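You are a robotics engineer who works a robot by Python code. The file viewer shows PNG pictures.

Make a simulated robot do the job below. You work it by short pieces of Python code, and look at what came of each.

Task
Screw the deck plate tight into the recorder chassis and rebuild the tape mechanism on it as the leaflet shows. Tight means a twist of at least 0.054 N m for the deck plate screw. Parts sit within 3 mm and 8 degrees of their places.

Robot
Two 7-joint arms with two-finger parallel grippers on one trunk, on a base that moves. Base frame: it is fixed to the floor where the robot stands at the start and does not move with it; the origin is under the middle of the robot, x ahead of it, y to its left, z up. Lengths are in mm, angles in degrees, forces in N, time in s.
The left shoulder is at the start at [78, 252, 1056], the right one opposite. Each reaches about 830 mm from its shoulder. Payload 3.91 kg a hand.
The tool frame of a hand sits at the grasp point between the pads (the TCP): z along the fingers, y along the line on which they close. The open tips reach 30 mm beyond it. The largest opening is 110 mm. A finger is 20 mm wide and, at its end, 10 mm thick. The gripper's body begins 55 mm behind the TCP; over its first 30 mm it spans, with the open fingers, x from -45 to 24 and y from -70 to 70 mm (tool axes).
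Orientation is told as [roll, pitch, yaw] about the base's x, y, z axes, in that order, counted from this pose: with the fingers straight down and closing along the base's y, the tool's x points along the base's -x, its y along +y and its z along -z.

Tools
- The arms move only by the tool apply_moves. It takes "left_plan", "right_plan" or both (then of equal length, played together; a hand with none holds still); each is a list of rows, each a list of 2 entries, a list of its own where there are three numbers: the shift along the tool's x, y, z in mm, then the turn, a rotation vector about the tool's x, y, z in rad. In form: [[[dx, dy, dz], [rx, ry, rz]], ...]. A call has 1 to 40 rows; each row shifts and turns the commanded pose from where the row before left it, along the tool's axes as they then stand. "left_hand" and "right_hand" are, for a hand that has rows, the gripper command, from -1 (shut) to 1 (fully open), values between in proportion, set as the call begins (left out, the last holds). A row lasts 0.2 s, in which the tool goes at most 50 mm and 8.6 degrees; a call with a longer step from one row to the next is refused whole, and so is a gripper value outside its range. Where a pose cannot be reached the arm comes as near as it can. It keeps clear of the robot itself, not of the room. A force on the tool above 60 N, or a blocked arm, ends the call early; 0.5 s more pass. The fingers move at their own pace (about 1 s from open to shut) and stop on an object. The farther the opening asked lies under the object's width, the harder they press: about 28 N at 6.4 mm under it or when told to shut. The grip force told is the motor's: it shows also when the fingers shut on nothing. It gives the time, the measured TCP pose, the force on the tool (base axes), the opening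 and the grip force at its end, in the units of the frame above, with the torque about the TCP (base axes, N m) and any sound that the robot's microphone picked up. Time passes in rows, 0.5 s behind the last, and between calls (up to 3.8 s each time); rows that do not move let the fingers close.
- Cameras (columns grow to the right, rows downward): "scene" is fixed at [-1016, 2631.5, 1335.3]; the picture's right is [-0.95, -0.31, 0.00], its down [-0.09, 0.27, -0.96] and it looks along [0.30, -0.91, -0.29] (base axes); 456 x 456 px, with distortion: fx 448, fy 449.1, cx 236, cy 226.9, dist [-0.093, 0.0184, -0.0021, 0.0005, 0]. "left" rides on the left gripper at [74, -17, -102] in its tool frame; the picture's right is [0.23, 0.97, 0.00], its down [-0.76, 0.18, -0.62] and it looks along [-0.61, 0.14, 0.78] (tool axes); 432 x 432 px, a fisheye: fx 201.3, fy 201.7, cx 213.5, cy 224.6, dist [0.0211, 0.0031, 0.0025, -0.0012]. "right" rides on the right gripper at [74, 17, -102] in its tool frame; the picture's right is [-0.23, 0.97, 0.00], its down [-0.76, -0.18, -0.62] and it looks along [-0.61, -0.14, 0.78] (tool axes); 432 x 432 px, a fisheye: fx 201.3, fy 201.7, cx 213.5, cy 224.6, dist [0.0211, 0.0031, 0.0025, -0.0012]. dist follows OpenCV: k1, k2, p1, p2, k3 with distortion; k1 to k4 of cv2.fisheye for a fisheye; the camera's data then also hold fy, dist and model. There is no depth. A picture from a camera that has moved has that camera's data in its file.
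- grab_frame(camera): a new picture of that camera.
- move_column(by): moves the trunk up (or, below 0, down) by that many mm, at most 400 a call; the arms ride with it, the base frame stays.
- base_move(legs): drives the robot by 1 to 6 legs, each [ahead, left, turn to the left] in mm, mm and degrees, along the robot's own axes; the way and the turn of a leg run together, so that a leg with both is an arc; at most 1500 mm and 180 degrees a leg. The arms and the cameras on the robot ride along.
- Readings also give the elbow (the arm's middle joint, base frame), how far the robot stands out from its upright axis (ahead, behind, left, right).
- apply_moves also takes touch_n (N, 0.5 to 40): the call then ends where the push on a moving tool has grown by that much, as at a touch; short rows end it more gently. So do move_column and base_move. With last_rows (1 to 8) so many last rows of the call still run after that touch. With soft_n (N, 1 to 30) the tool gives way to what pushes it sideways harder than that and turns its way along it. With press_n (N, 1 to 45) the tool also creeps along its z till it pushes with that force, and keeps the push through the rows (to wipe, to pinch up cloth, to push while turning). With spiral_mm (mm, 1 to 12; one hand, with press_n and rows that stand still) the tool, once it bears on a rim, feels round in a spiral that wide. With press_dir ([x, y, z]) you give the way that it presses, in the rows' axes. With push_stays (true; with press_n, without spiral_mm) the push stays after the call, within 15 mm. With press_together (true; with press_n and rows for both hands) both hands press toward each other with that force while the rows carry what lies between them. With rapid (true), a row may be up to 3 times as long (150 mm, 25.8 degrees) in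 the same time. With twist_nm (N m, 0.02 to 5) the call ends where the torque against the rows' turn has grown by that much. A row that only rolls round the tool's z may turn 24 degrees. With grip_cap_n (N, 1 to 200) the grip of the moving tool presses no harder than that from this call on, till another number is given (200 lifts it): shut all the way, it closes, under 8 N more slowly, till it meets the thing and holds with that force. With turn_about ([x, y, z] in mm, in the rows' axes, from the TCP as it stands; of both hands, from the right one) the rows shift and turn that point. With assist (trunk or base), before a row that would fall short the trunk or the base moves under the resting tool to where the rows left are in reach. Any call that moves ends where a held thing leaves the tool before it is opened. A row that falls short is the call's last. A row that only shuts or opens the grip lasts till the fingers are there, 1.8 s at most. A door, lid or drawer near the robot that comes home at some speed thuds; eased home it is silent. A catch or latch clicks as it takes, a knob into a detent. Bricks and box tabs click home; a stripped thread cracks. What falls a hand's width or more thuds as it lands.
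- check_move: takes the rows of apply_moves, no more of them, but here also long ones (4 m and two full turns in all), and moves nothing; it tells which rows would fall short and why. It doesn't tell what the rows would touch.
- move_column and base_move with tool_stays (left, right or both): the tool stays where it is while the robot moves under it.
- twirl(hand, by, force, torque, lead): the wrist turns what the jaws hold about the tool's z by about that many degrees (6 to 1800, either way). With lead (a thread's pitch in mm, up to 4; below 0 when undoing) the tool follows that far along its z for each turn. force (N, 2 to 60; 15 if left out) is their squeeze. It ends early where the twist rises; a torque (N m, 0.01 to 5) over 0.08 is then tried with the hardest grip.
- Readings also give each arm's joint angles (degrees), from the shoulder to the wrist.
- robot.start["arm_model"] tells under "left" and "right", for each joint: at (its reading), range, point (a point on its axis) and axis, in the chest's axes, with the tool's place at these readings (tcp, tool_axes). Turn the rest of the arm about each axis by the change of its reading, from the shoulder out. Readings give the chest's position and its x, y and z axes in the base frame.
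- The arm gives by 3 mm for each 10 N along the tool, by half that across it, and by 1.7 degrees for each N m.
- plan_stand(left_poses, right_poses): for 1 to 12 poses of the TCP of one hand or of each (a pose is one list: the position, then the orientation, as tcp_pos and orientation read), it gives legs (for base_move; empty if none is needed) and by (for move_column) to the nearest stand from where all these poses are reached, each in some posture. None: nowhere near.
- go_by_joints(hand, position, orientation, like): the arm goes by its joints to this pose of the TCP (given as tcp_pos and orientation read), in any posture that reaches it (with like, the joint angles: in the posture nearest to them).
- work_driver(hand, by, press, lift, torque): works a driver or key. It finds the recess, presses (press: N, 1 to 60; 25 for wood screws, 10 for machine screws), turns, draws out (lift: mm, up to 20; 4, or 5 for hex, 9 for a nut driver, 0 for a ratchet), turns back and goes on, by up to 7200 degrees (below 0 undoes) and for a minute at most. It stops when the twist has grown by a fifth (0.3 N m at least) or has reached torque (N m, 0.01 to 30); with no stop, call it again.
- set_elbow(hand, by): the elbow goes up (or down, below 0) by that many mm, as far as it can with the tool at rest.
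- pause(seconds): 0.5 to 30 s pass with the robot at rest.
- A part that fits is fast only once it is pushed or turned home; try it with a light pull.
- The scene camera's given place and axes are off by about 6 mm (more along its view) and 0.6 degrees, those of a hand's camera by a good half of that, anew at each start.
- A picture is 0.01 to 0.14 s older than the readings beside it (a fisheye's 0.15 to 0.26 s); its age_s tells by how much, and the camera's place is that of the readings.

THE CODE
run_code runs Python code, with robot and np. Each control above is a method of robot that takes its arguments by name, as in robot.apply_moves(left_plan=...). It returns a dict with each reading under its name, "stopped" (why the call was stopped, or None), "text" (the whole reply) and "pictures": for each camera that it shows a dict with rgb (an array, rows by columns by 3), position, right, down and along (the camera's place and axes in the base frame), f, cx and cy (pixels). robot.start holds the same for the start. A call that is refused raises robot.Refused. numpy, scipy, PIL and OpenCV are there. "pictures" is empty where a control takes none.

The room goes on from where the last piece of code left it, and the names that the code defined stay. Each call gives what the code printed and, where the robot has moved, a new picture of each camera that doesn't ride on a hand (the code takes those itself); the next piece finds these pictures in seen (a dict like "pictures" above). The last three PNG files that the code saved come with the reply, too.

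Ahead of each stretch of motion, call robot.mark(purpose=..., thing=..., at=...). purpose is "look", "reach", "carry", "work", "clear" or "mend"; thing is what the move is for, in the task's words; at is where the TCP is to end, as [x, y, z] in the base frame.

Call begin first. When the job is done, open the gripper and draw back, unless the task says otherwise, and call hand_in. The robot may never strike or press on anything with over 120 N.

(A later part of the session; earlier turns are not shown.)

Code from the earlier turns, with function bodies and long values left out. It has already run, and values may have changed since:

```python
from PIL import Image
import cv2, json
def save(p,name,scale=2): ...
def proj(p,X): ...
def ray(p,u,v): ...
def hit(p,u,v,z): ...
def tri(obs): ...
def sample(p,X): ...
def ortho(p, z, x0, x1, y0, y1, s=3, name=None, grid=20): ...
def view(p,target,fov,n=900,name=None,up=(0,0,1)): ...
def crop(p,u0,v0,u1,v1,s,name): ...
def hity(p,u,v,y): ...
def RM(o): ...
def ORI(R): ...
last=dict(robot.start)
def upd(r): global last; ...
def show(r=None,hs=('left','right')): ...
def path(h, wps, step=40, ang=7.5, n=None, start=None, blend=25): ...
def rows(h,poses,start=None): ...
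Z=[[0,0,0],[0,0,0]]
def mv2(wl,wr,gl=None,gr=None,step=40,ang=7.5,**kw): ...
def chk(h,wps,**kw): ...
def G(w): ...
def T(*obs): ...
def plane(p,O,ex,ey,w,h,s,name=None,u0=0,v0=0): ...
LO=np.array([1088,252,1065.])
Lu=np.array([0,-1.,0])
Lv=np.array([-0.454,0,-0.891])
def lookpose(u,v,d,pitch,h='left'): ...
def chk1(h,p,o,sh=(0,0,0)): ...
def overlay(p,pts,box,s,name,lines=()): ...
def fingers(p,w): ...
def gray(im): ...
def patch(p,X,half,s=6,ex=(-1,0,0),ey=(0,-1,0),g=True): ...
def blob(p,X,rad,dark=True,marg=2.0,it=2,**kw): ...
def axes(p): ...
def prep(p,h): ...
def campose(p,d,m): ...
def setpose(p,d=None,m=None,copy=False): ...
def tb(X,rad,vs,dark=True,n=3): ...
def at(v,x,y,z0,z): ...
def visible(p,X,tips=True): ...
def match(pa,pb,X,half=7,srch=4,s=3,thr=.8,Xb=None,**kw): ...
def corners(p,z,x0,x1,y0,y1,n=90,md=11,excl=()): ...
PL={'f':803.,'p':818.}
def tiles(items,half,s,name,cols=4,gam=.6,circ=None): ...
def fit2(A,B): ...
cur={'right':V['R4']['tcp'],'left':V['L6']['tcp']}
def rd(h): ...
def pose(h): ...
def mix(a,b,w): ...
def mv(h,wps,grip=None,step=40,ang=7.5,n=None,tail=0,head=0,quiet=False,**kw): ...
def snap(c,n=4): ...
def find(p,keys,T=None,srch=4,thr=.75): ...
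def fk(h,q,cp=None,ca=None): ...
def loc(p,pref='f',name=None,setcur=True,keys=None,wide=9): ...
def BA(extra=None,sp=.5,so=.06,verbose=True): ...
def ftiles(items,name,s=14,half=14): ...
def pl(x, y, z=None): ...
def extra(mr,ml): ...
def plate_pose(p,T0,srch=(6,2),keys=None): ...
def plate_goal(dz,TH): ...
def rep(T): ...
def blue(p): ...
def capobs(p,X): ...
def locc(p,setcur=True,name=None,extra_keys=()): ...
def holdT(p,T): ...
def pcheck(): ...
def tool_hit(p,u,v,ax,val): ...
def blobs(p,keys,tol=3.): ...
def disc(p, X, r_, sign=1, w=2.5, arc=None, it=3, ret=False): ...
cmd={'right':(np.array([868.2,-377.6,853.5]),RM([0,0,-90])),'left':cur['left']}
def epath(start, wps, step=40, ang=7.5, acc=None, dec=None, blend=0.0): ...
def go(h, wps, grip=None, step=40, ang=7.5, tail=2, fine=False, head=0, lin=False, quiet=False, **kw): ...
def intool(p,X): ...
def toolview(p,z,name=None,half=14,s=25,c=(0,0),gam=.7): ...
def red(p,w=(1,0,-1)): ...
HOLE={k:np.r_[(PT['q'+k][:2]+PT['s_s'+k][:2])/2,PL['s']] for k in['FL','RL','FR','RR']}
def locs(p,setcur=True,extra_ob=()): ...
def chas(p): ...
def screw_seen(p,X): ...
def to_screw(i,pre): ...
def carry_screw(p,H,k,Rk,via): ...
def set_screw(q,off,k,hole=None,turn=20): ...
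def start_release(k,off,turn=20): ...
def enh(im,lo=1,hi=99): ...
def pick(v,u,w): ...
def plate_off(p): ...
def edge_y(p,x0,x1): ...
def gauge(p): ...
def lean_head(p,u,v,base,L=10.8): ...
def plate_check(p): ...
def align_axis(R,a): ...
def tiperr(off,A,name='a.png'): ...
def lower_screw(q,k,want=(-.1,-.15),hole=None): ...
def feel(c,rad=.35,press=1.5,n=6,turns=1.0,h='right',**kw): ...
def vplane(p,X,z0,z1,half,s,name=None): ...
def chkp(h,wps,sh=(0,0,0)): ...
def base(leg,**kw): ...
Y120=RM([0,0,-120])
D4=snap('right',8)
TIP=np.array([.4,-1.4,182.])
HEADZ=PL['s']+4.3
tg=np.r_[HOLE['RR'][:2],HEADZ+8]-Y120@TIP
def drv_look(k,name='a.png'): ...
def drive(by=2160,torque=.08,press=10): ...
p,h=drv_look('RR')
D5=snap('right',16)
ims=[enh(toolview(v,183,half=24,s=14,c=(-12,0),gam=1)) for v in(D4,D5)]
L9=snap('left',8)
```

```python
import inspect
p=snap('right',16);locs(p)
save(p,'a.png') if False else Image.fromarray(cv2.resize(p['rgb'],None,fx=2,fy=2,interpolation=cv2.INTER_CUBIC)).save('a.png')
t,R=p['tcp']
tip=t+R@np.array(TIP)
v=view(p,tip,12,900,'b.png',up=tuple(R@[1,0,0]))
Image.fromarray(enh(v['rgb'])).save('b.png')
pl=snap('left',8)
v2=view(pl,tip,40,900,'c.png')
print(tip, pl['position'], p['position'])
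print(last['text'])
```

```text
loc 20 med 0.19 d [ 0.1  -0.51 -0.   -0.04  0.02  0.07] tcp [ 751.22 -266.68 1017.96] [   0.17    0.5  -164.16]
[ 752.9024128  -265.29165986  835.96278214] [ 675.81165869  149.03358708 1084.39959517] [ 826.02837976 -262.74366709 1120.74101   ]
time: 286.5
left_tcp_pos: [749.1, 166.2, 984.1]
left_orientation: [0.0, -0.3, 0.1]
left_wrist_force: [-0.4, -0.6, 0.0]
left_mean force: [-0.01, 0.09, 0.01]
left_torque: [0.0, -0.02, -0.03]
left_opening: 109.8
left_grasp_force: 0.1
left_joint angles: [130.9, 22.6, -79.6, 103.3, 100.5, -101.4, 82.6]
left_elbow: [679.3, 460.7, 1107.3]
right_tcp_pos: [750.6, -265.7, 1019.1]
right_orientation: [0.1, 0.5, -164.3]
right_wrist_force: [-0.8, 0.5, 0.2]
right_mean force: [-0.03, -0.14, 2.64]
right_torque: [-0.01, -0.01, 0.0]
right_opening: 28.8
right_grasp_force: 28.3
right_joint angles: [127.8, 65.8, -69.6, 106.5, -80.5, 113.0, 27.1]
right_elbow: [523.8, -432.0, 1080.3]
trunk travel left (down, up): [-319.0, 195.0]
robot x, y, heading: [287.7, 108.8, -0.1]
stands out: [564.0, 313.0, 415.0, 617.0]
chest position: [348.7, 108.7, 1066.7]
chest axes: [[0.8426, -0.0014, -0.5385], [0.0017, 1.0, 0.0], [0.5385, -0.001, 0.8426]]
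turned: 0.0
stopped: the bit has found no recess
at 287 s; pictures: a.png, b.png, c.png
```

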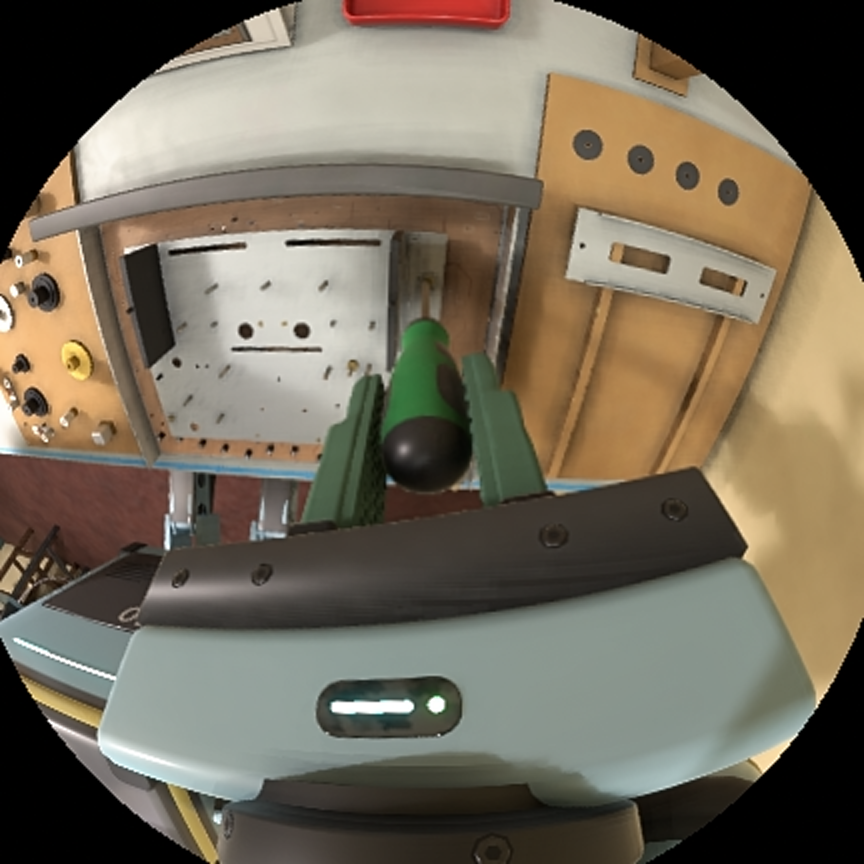

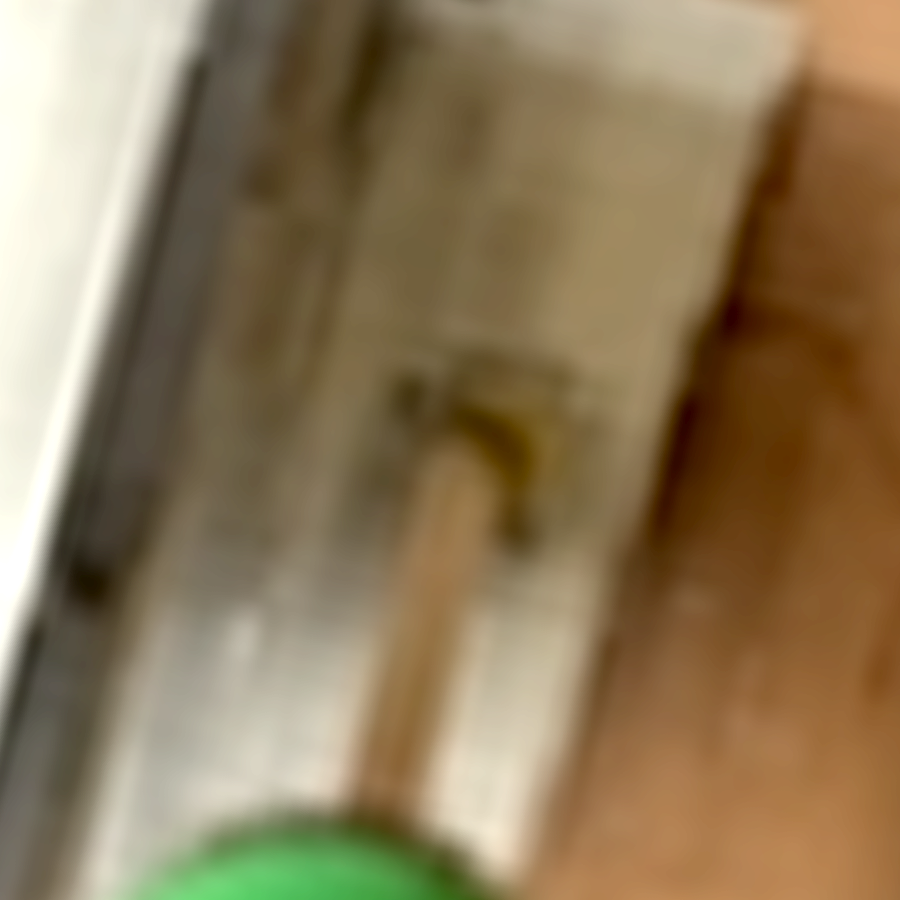

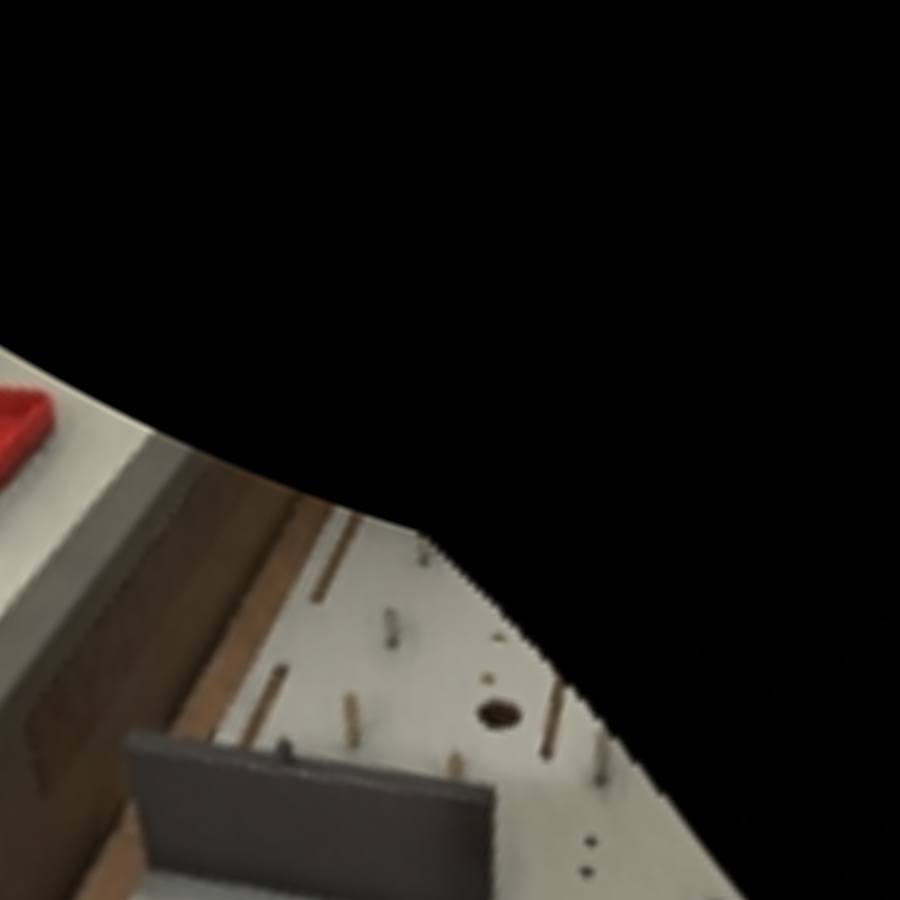

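```python
r=upd(robot.pause(seconds=1.0));print(r['right_mean force'],r['right_torque'],r['right_tcp_pos'],r['right_orientation'])
pics={k:v for k,v in list(globals().items()) if isinstance(v,dict) and 'rgb' in v and 'position' in v}
for k,v in pics.items():
    print(k,v.get('h'),np.round(v['position'],0),np.round(v['along'],2), v.get('open'))
```

```text
[-0.15, 0.0, -0.19] [-0.02, -0.02, 0.01] [750.5, -265.7, 1019.1] [0.1, 0.5, -164.3]
p right [ 826. -263. 1121.] [-0.62 -0.04 -0.79] 28.8
v None [ 826. -263. 1121.] [-0.25 -0.01 -0.97] None
S None [-1016.  2632.  1335.] [ 0.3  -0.91 -0.29] None
L1 left [ 622.  110. 1251.] [ 0.61  0.14 -0.78] None
R1 right [ 549. -113. 1268.] [ 0.61 -0.14 -0.78] None
L2 left [ 803.  120. 1008.] [0.98 0.14 0.14] None
L3 left [885. 102. 975.] [0.92 0.14 0.37] None
L4 left [888. -62. 979.] [0.92 0.13 0.37] None
L5 left [847. -54. 937.] [0.98 0.14 0.13] None
L6 left [ 696.  150. 1083.] [ 0.61  0.14 -0.78] None
R2 right [ 648. -148. 1066.] [ 0.61 -0.14 -0.78] None
R2b right [ 647. -149. 1066.] [ 0.61 -0.13 -0.78] None
R3 right [ 630. -271. 1052.] [ 0.61 -0.13 -0.78] None
R4 right [ 619. -399. 1048.] [ 0.61 -0.13 -0.78] None
R5 right [ 585. -369. 1000.] [ 0.61 -0.16 -0.78] 11.4
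L6b left [ 696.  151. 1084.] [ 0.61  0.14 -0.78] 109.8
R5b right [ 584. -372. 1000.] [ 0.61 -0.16 -0.78] 11.4
pl left [ 676.  149. 1084.] [ 0.61  0.14 -0.78] 109.8
R6 right [ 586. -369.  965.] [ 0.61 -0.14 -0.78] 11.4
R7 right [ 583. -364.  958.] [ 0.61 -0.15 -0.78] 11.4
R7b right [ 583. -364.  958.] [ 0.61 -0.15 -0.78] 11.4
R8 right [ 584. -358.  989.] [ 0.61 -0.15 -0.78] 5.7
R9 right [634. -33. 984.] [ 0.61 -0.15 -0.78] 5.7
L7 left [ 695.  151. 1084.] [ 0.61  0.14 -0.78] 109.8
R10 right [634. -31. 979.] [ 0.61 -0.15 -0.78] 5.7
R11 right [633. -31. 968.] [ 0.61 -0.15 -0.78] 5.7
R12 right [634. -31. 968.] [ 0.61 -0.15 -0.78] 9.8
R13 right [ 700. -124. 1040.] [ 0.38 -0.5  -0.78] 9.8
R14 right [ 847. -329. 1033.] [-0.13 -0.61 -0.78] 29.6
R15 right [ 885. -303.  955.] [-0.13 -0.61 -0.78] 15.6
R16 right [ 884. -306.  940.] [-0.13 -0.61 -0.78] 15.6
R17 right [ 884. -308.  963.] [-0.13 -0.61 -0.78] 6.6
R18 right [775.  45. 979.] [-0.13 -0.61 -0.78] 6.6
R19 right [775.  45. 970.] [-0.13 -0.61 -0.78] 6.6
R20 right [799.  35. 970.] [-0.34 -0.52 -0.78] 6.6
R21 right [799.  35. 970.] [-0.34 -0.52 -0.78] 11.4
R22 right [799.  33. 989.] [-0.34 -0.52 -0.78] 11.4
q right [ 747. -346.  984.] [ 0.05  0.62 -0.78] 11.5
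q2 right [ 747. -344.  963.] [ 0.05  0.62 -0.78] 6.8
q3 right [632.  50. 981.] [-0.03 -0.63 -0.78] 11.6
L8 left [ 695.  151. 1084.] [ 0.61  0.14 -0.78] 109.8
vd None [741.  35. 982.] [ 0.11 -0.39 -0.91] None
M0 right [741.  40. 982.] [-0.15 -0.61 -0.78] 11.7
M1 right [740.  36. 981.] [-0.15 -0.61 -0.78] 11.7
M2 right [741.  35. 982.] [-0.15 -0.61 -0.78] 11.5
vd2 None [775.  42. 981.] [-0.1  -0.43 -0.9 ] None
PA right [762.  48. 970.] [-0.03 -0.63 -0.78] 15.1
PB right [721.  47. 982.] [-0.03 -0.63 -0.78] 15.1
va None [762.  48. 970.] [-0.01 -0.51 -0.86] None
vb None [721.  47. 982.] [ 0.22 -0.47 -0.86] None
PC right [713. -51. 987.] [-0.15 -0.61 -0.78] 6.2
W0 right [706.  77. 955.] [-0.14 -0.61 -0.78] 6.8
W1 right [706.  82. 954.] [-0.14 -0.61 -0.78] 6.8
W2 right [706.  85. 968.] [-0.14 -0.61 -0.78] 6.7
W3 right [706.  94. 970.] [-0.14 -0.61 -0.78] 6.7
W4 right [706.  94. 970.] [-0.15 -0.61 -0.78] 6.7
W5 right [714.  86. 980.] [-0.14 -0.61 -0.78] 6.7
FRq right [ 567. -215.  977.] [ 0.46 -0.42 -0.78] 6.4
D1 right [1010. -380. 1151.] [-0.42 -0.46 -0.78] 47.5
D2 right [1009. -381. 1086.] [-0.42 -0.46 -0.78] 47.5
D3 right [1009. -380. 1085.] [-0.42 -0.47 -0.78] 28.8
D4 right [1009. -379. 1173.] [-0.42 -0.46 -0.78] 28.8
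D5 right [ 826. -263. 1121.] [-0.62 -0.04 -0.79] 28.8
L9 left [ 676.  149. 1084.] [ 0.61  0.14 -0.78] 109.8
v2 None [ 676.  149. 1084.] [ 0.16 -0.85 -0.51] None
at 288 s; pictures: scene
```

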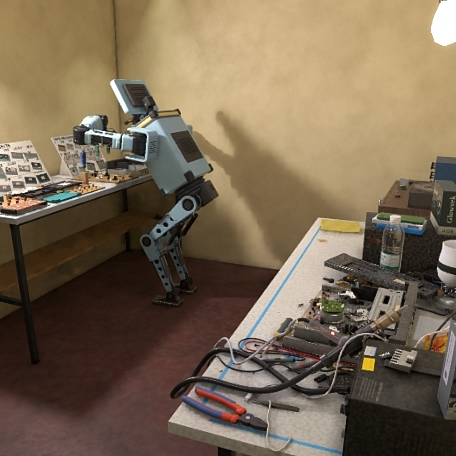

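```python
def vv(p,X,fov,n=450,up=(0,0,1)):
    return enh(view(p,X,fov,n,up=up)['rgb'])
ims=[]
for nm in ['R16','R17','R22','q','q2','q3']:
    P=globals()[nm];t,R=P['tcp']
    ims.append(vv(P,t+R@[0,0,28 if nm not in('R22','q','q3') else 45],16))
im=np.vstack([np.hstack(ims[:3]),np.hstack(ims[3:])]);Image.fromarray(im).save('a.png')
ims=[]
for nm in ['D4','D5','p']:
    P=globals()[nm];t,R=P['tcp']
    ims.append(vv(P,t+R@np.array([0,0,175]),10,up=tuple(R@[1,0,0])))
Image.fromarray(np.hstack(ims)).save('b.png')
ims=[]
for nm in ['R1','R14','L4','L5']:
    P=globals()[nm]
    ims.append(vv(P,[957,-435.5,900],30))
Image.fromarray(np.vstack([np.hstack(ims[:2]),np.hstack(ims[2:])])).save('c.png')
```

```text
code56:4: RuntimeWarning: invalid value encountered in divide
  a=im.astype(np.float32);l,h_=np.percentile(a,[lo,hi]);return (255*np.clip((a-l)/(h_-l),0,1)**.8).astype(np.uint8)
code56:4: RuntimeWarning: invalid value encountered in cast
  a=im.astype(np.float32);l,h_=np.percentile(a,[lo,hi]);return (255*np.clip((a-l)/(h_-l),0,1)**.8).astype(np.uint8)
code56:4: RuntimeWarning: divide by zero encountered in divide
  a=im.astype(np.float32);l,h_=np.percentile(a,[lo,hi]);return (255*np.clip((a-l)/(h_-l),0,1)**.8).astype(np.uint8)
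at 288 s; pictures: a.png, b.png, c.png
```

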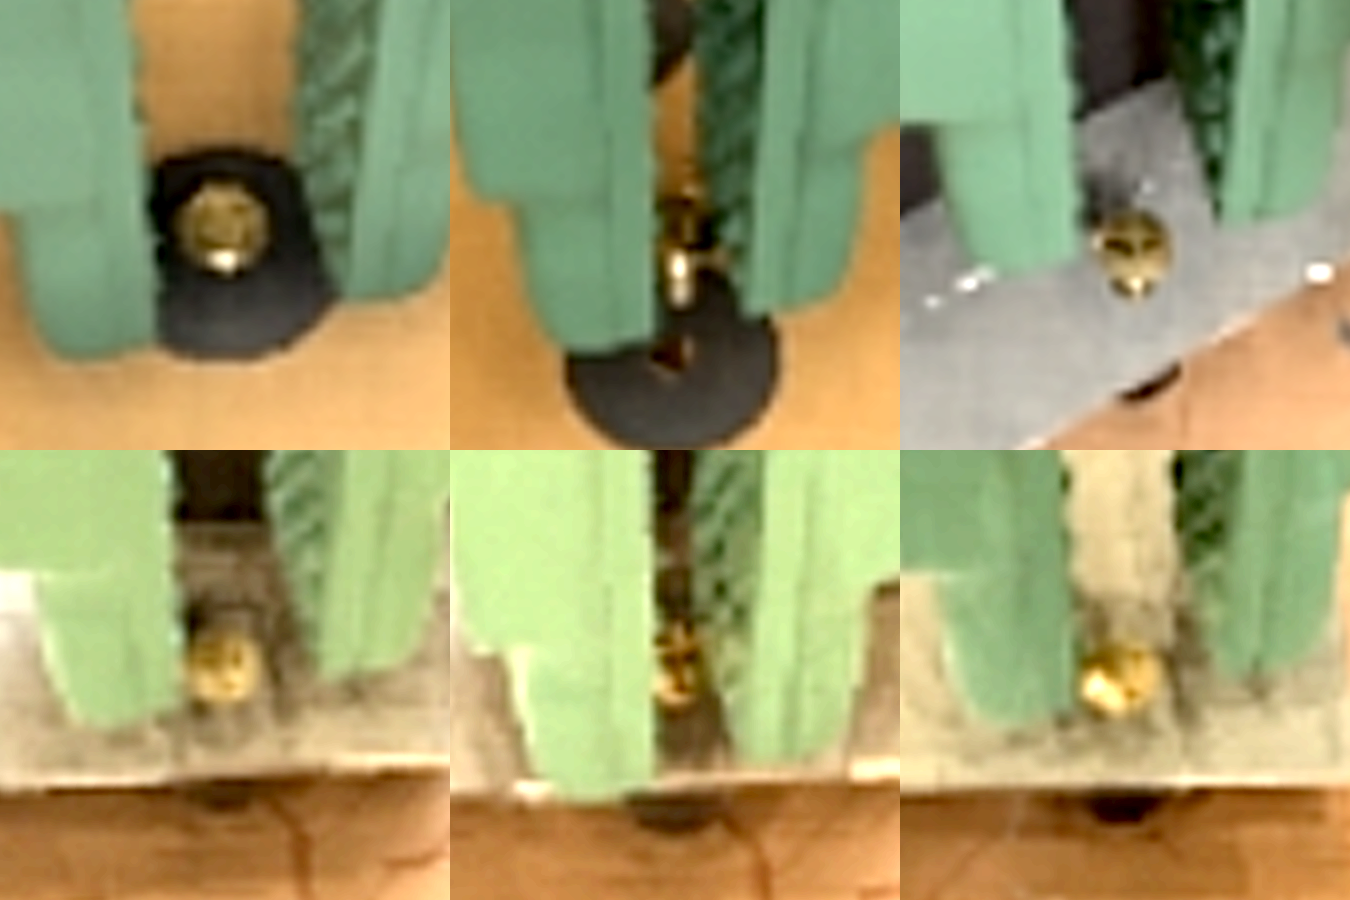

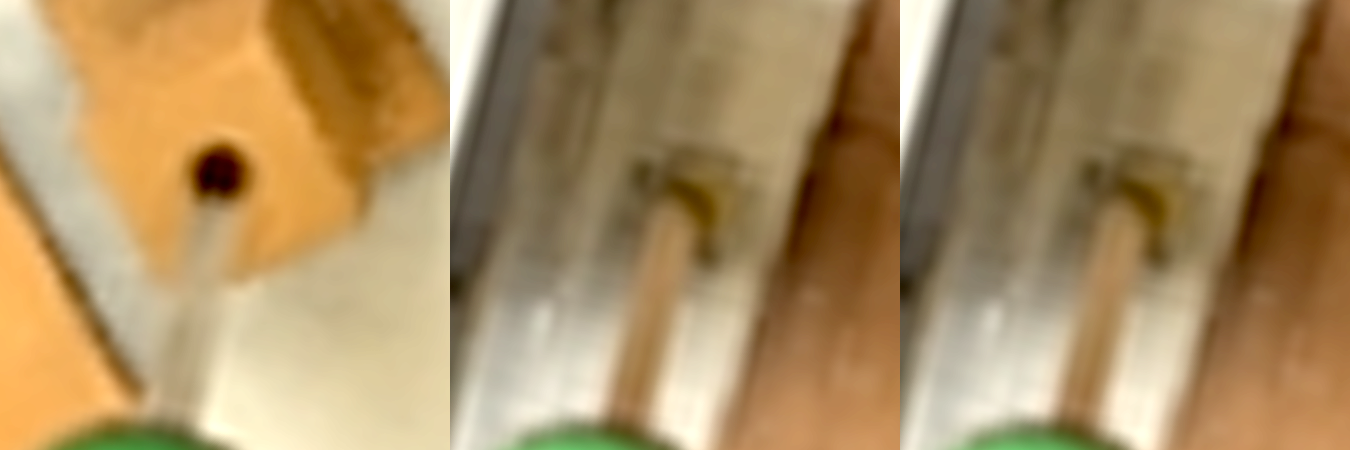

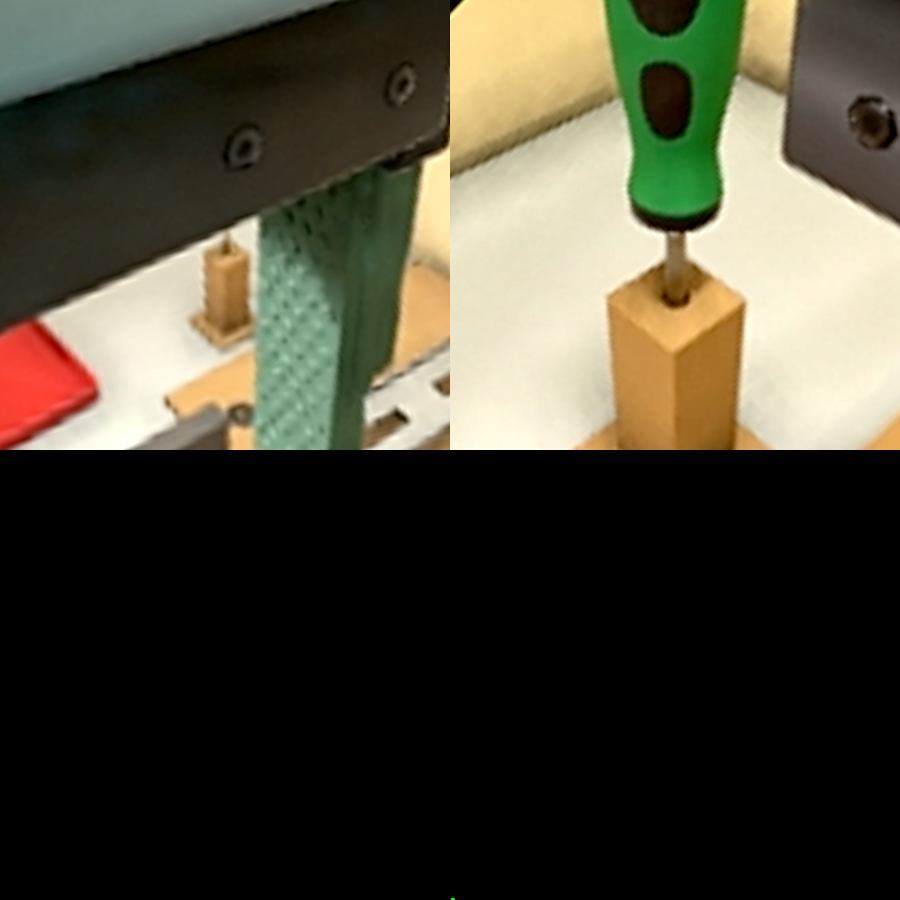

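```python
TIP=np.array([0.8,-1.2,180.])
Rw=RM([0,0,-164.2])
print(ORI(align_axis(Rw,TIP/np.linalg.norm(TIP))))
Rw=align_axis(Rw,TIP/np.linalg.norm(TIP))
tg=np.r_[HOLE['RR'][:2],HEADZ+5]-Rw@TIP
print(tg,cur['right'][0])
robot.mark(purpose='mend',thing='deck plate screw',at=list(tg-[0,0,5]))
go('right',[(cur['right'][0]+[0,0,1.5],None),(tg,Rw)],fine=True,step=2,tail=2)
p,h=drv_look('RR')
```

```text
[   0.3819662    -0.25464057 -164.20084879]
[ 753.26632336 -268.66638594 1019.67628017] [ 751.21753747 -266.67996674 1017.95551222]
t 288.8 right [753.8, -268.5, 1019.9] [0.1, -0.1, -164.2] err [ 1.2 -0.8 -0.9] F [0.05, 0.22, -0.58] T [0.03, 0.03, 0.01] open 28.8 grip 27.9 elb [521.7, -436.6, 1097.0]
loc 20 med 0.14 d [ 0.82 -0.12  2.2  -0.04 -0.    0.02] tcp [ 754.46 -269.62 1021.59] [ 1.5000e-01 -1.0000e-01 -1.6419e+02]
head top in tool [ -0.55  -1.75 186.91]
at 289 s; pictures: scene, a.png
```

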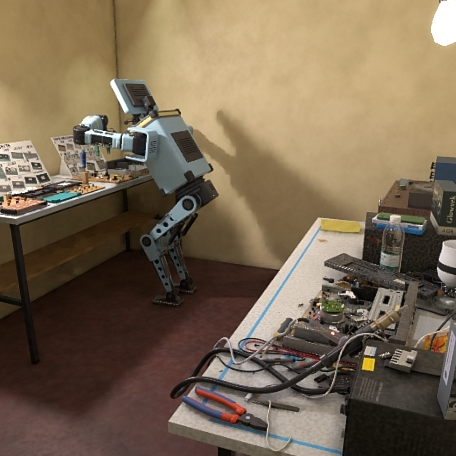

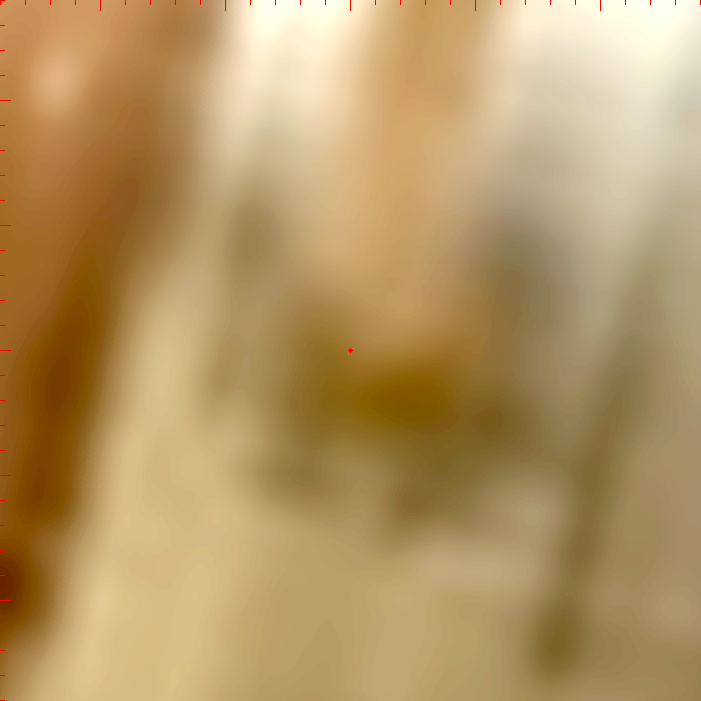

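```python
robot.mark(purpose='work',thing='deck plate screw',at=list(cur['right'][0]-[0,0,8]))
rw=[[[-.2,-.1,1.],[0,0,0]]]*3+[[[0,0,.6],[0,0,0]]]*16
r=upd(robot.apply_moves(right_plan=rw,touch_n=1.5));show(r,('right',))
r=upd(robot.pause(seconds=.8));print(r['right_mean force'],r['right_torque'])
cmd['right']=cur['right']=rd('right')
p,h=drv_look('RR')
```

```text
t 290.1 stopped: stopped in row 4 (right hand): the force on the tool changed by as much as was asked; the commanded pose now lies on the row's line, as far along as the tool got
  right [751.3, -269.2, 1019.1] [0.1, -0.1, -164.2] F [-0.4, 0.8, 0.0] T [0.03, -0.02, 0.02] open 28.8 grip 28.5
[-0.08, 0.13, -0.05] [-0.01, 0.0, 0.03]
loc 19 med 0.13 d [ 0.17 -0.14 -0.48 -0.06 -0.02 -0.02] tcp [ 752.56 -269.76 1018.04] [ 1.6000e-01 -3.0000e-02 -1.6415e+02]
head top in tool [  1.07  -1.37 183.36]
at 291 s; pictures: scene, a.png
```

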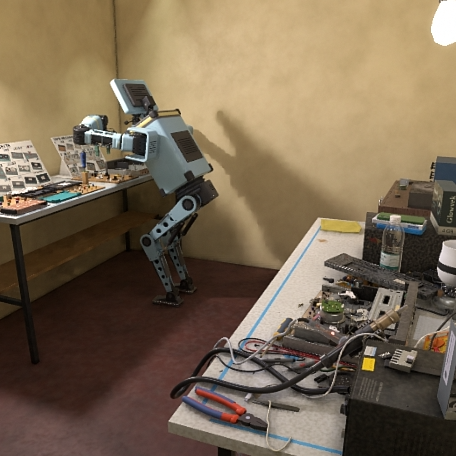

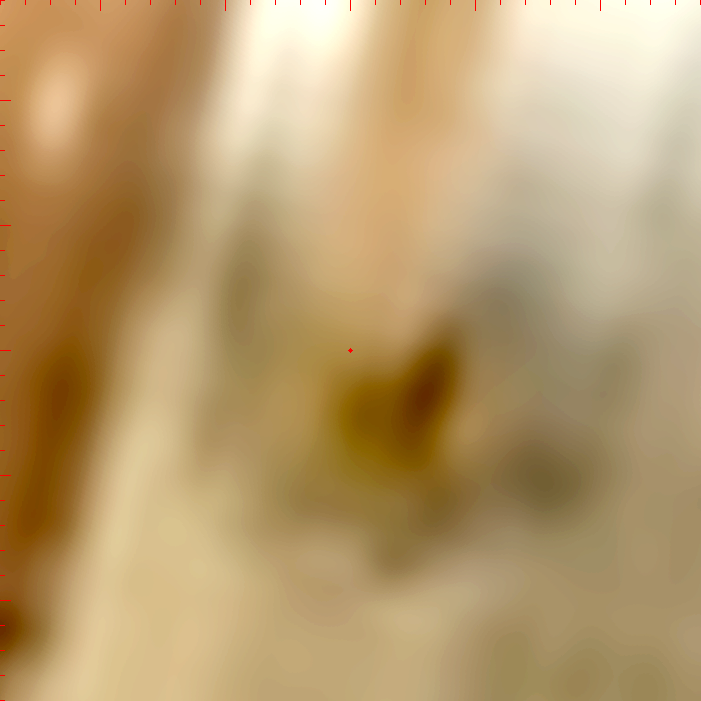

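```python
TIP=np.array([-0.4,-1.2,183.4])
robot.mark(purpose='work',thing='deck plate screw',at=list(cur['right'][0]-[0,0,2]))
rw=[Z]*2+[[[.25,0.03,0],[0,0,0]]]*6+[Z]*3
r=upd(robot.apply_moves(right_plan=rw,press_n=3));show(r,('right',));print(r['text'].split('\n')[-3:])
r=upd(robot.pause(seconds=.6));print(r['right_mean force'],r['right_torque'])
cmd['right']=cur['right']=rd('right')
p,h=drv_look('RR')
```

```text
t 293.2 stopped: None
  right [752.9, -268.7, 1019.2] [0.3, -0.5, -164.1] F [-0.2, -0.1, 2.0] T [-0.07, 0.1, -0.01] open 28.8 grip 28.4
['stands out: [569.0, 312.0, 415.0, 615.0]', 'chest position: [347.0, 108.9, 1067.9]', 'chest axes: [[0.8432, -0.0014, -0.5376], [0.0017, 1.0, 0.0], [0.5376, -0.0009, 0.8432]]']
[-0.11, -0.16, 0.22] [-0.03, -0.01, -0.03]
loc 17 med 0.16 d [ 0.05  0.13  0.06 -0.02 -0.    0.04] tcp [ 753.48 -268.94 1018.  ] [   0.27   -0.26 -164.14]
head top in tool [  0.69  -1.18 183.33]
at 294 s; pictures: scene, a.png
```

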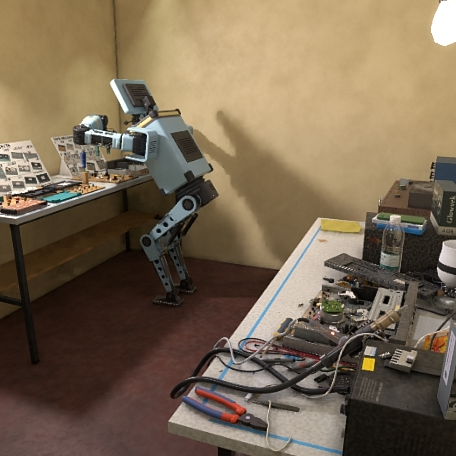

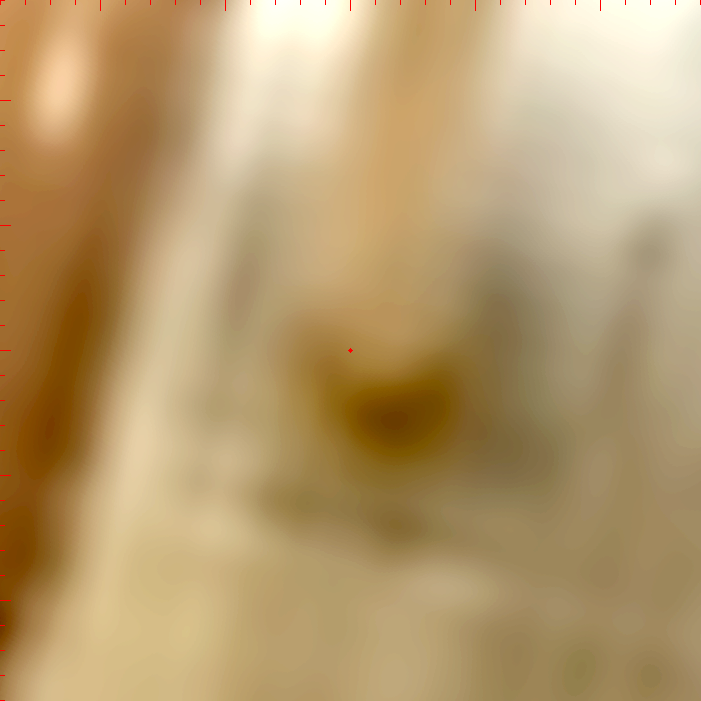

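```python
robot.mark(purpose='work',thing='deck plate screw',at=list(cur['right'][0]-[0,0,2]))
rw=[[[0,0,-1.5],[0,0,0]],[[.6,0,0],[0,0,0]],[[.6,0,0],[0,0,0]],Z,Z]
r=upd(robot.apply_moves(right_plan=rw));show(r,('right',))
cmd['right']=cur['right']=rd('right')
p,h=drv_look('RR','a.png')
```

```text
t 294.9 stopped: None
  right [754.1, -268.7, 1019.8] [0.2, -0.3, -164.2] F [0.5, -1.0, -0.5] T [-0.02, 0.03, -0.03] open 28.8 grip 28.5
loc 20 med 0.17 d [-0.16 -0.19 -0.63 -0.02 -0.01  0.03] tcp [ 754.93 -268.86 1018.34] [   0.22   -0.25 -164.15]
head top in tool [ -0.73  -1.33 183.67]
at 295 s; pictures: scene, a.png
```

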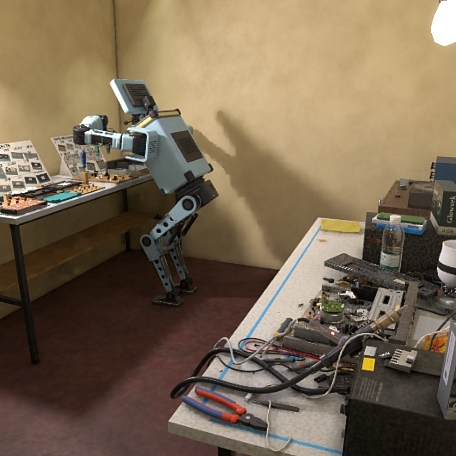

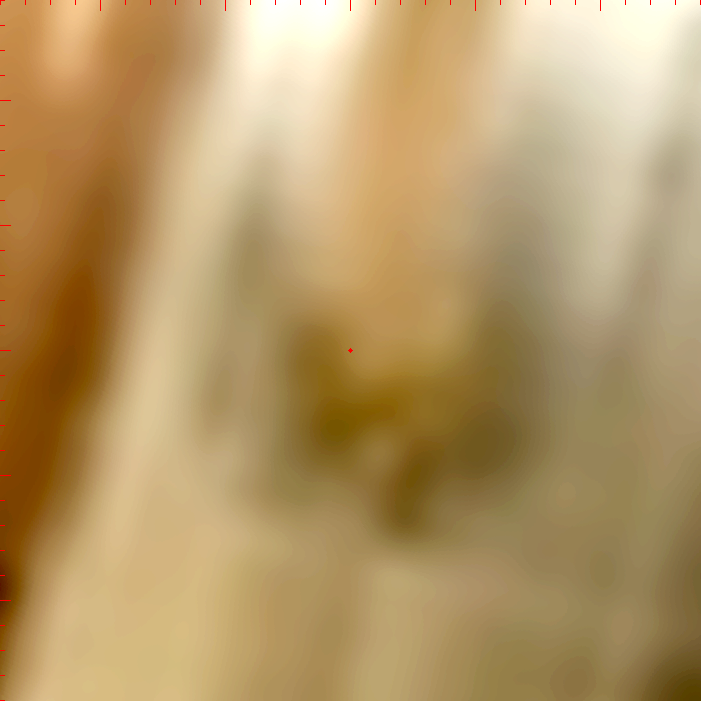

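```python
TIP=np.array([-0.5,-1.25,183.4])
robot.mark(purpose='work',thing='deck plate screw',at=list(cur['right'][0]-[0,0,2]))
rw=[Z]*2+[[[0,0,0],[0,0,float(np.radians(5))]]]*20+[Z]*2
r=upd(robot.apply_moves(right_plan=rw,press_n=4,turn_about=[float(x) for x in TIP]));show(r,('right',));print(r['right_mean force'],r['right_joint angles'])
cmd['right']=cur['right']=rd('right')
p,h=drv_look('RR','a.png')
```

```text
t 299.9 stopped: None
  right [751.9, -267.7, 1018.0] [0.0, 0.7, 95.8] F [0.4, -0.4, 2.5] T [-0.12, -0.07, 0.0] open 28.8 grip 28.6
[0.33, -0.03, 3.08] [133.3, 66.0, -77.0, 106.0, -79.5, 111.0, 126.5]
loc 19 med 0.16 d [ 0.26  0.53  0.35 -0.04 -0.02  0.07] tcp [ 752.43 -266.64 1017.98] [-2.000e-02  7.200e-01  9.584e+01]
head top in tool [ -0.21  -0.57 183.32]
at 300 s; pictures: scene, a.png
```

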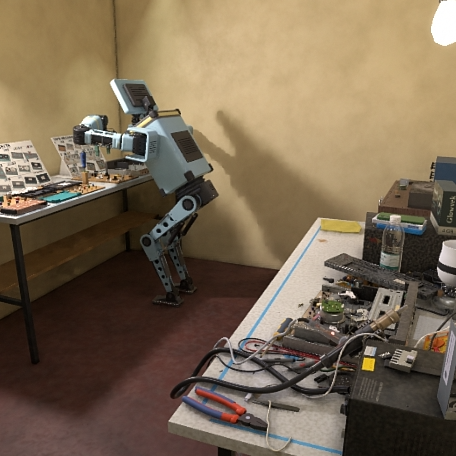

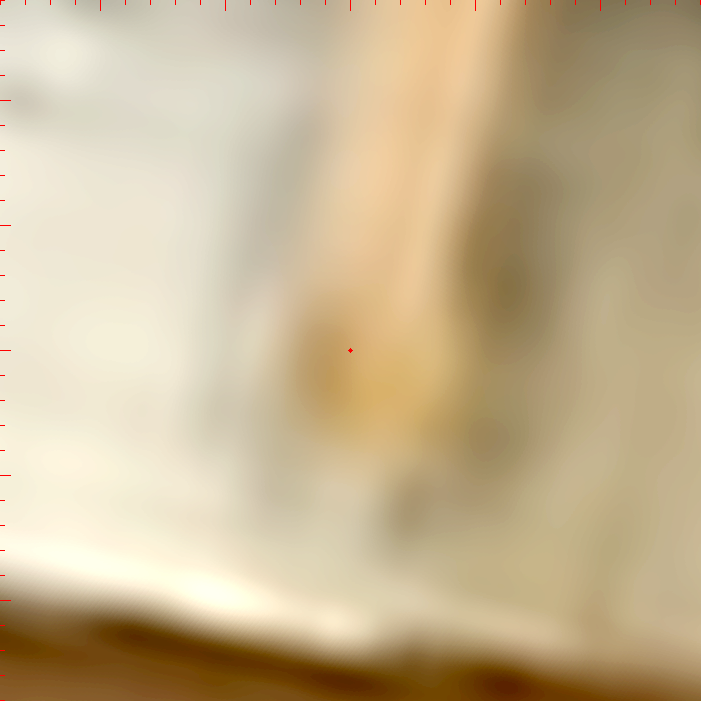

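```python
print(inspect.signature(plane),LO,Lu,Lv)
for nm,f in (('L3','a.png'),('L4','b.png'),('L5','c.png')):
    P=globals()[nm]
    v=view(P,P['position']+100*np.array([1,0.05,0.1]),110,1300,f)
```

```text
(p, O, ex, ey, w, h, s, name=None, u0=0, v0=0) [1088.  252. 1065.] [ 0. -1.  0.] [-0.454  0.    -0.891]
at 300 s; pictures: a.png, b.png, c.png
```

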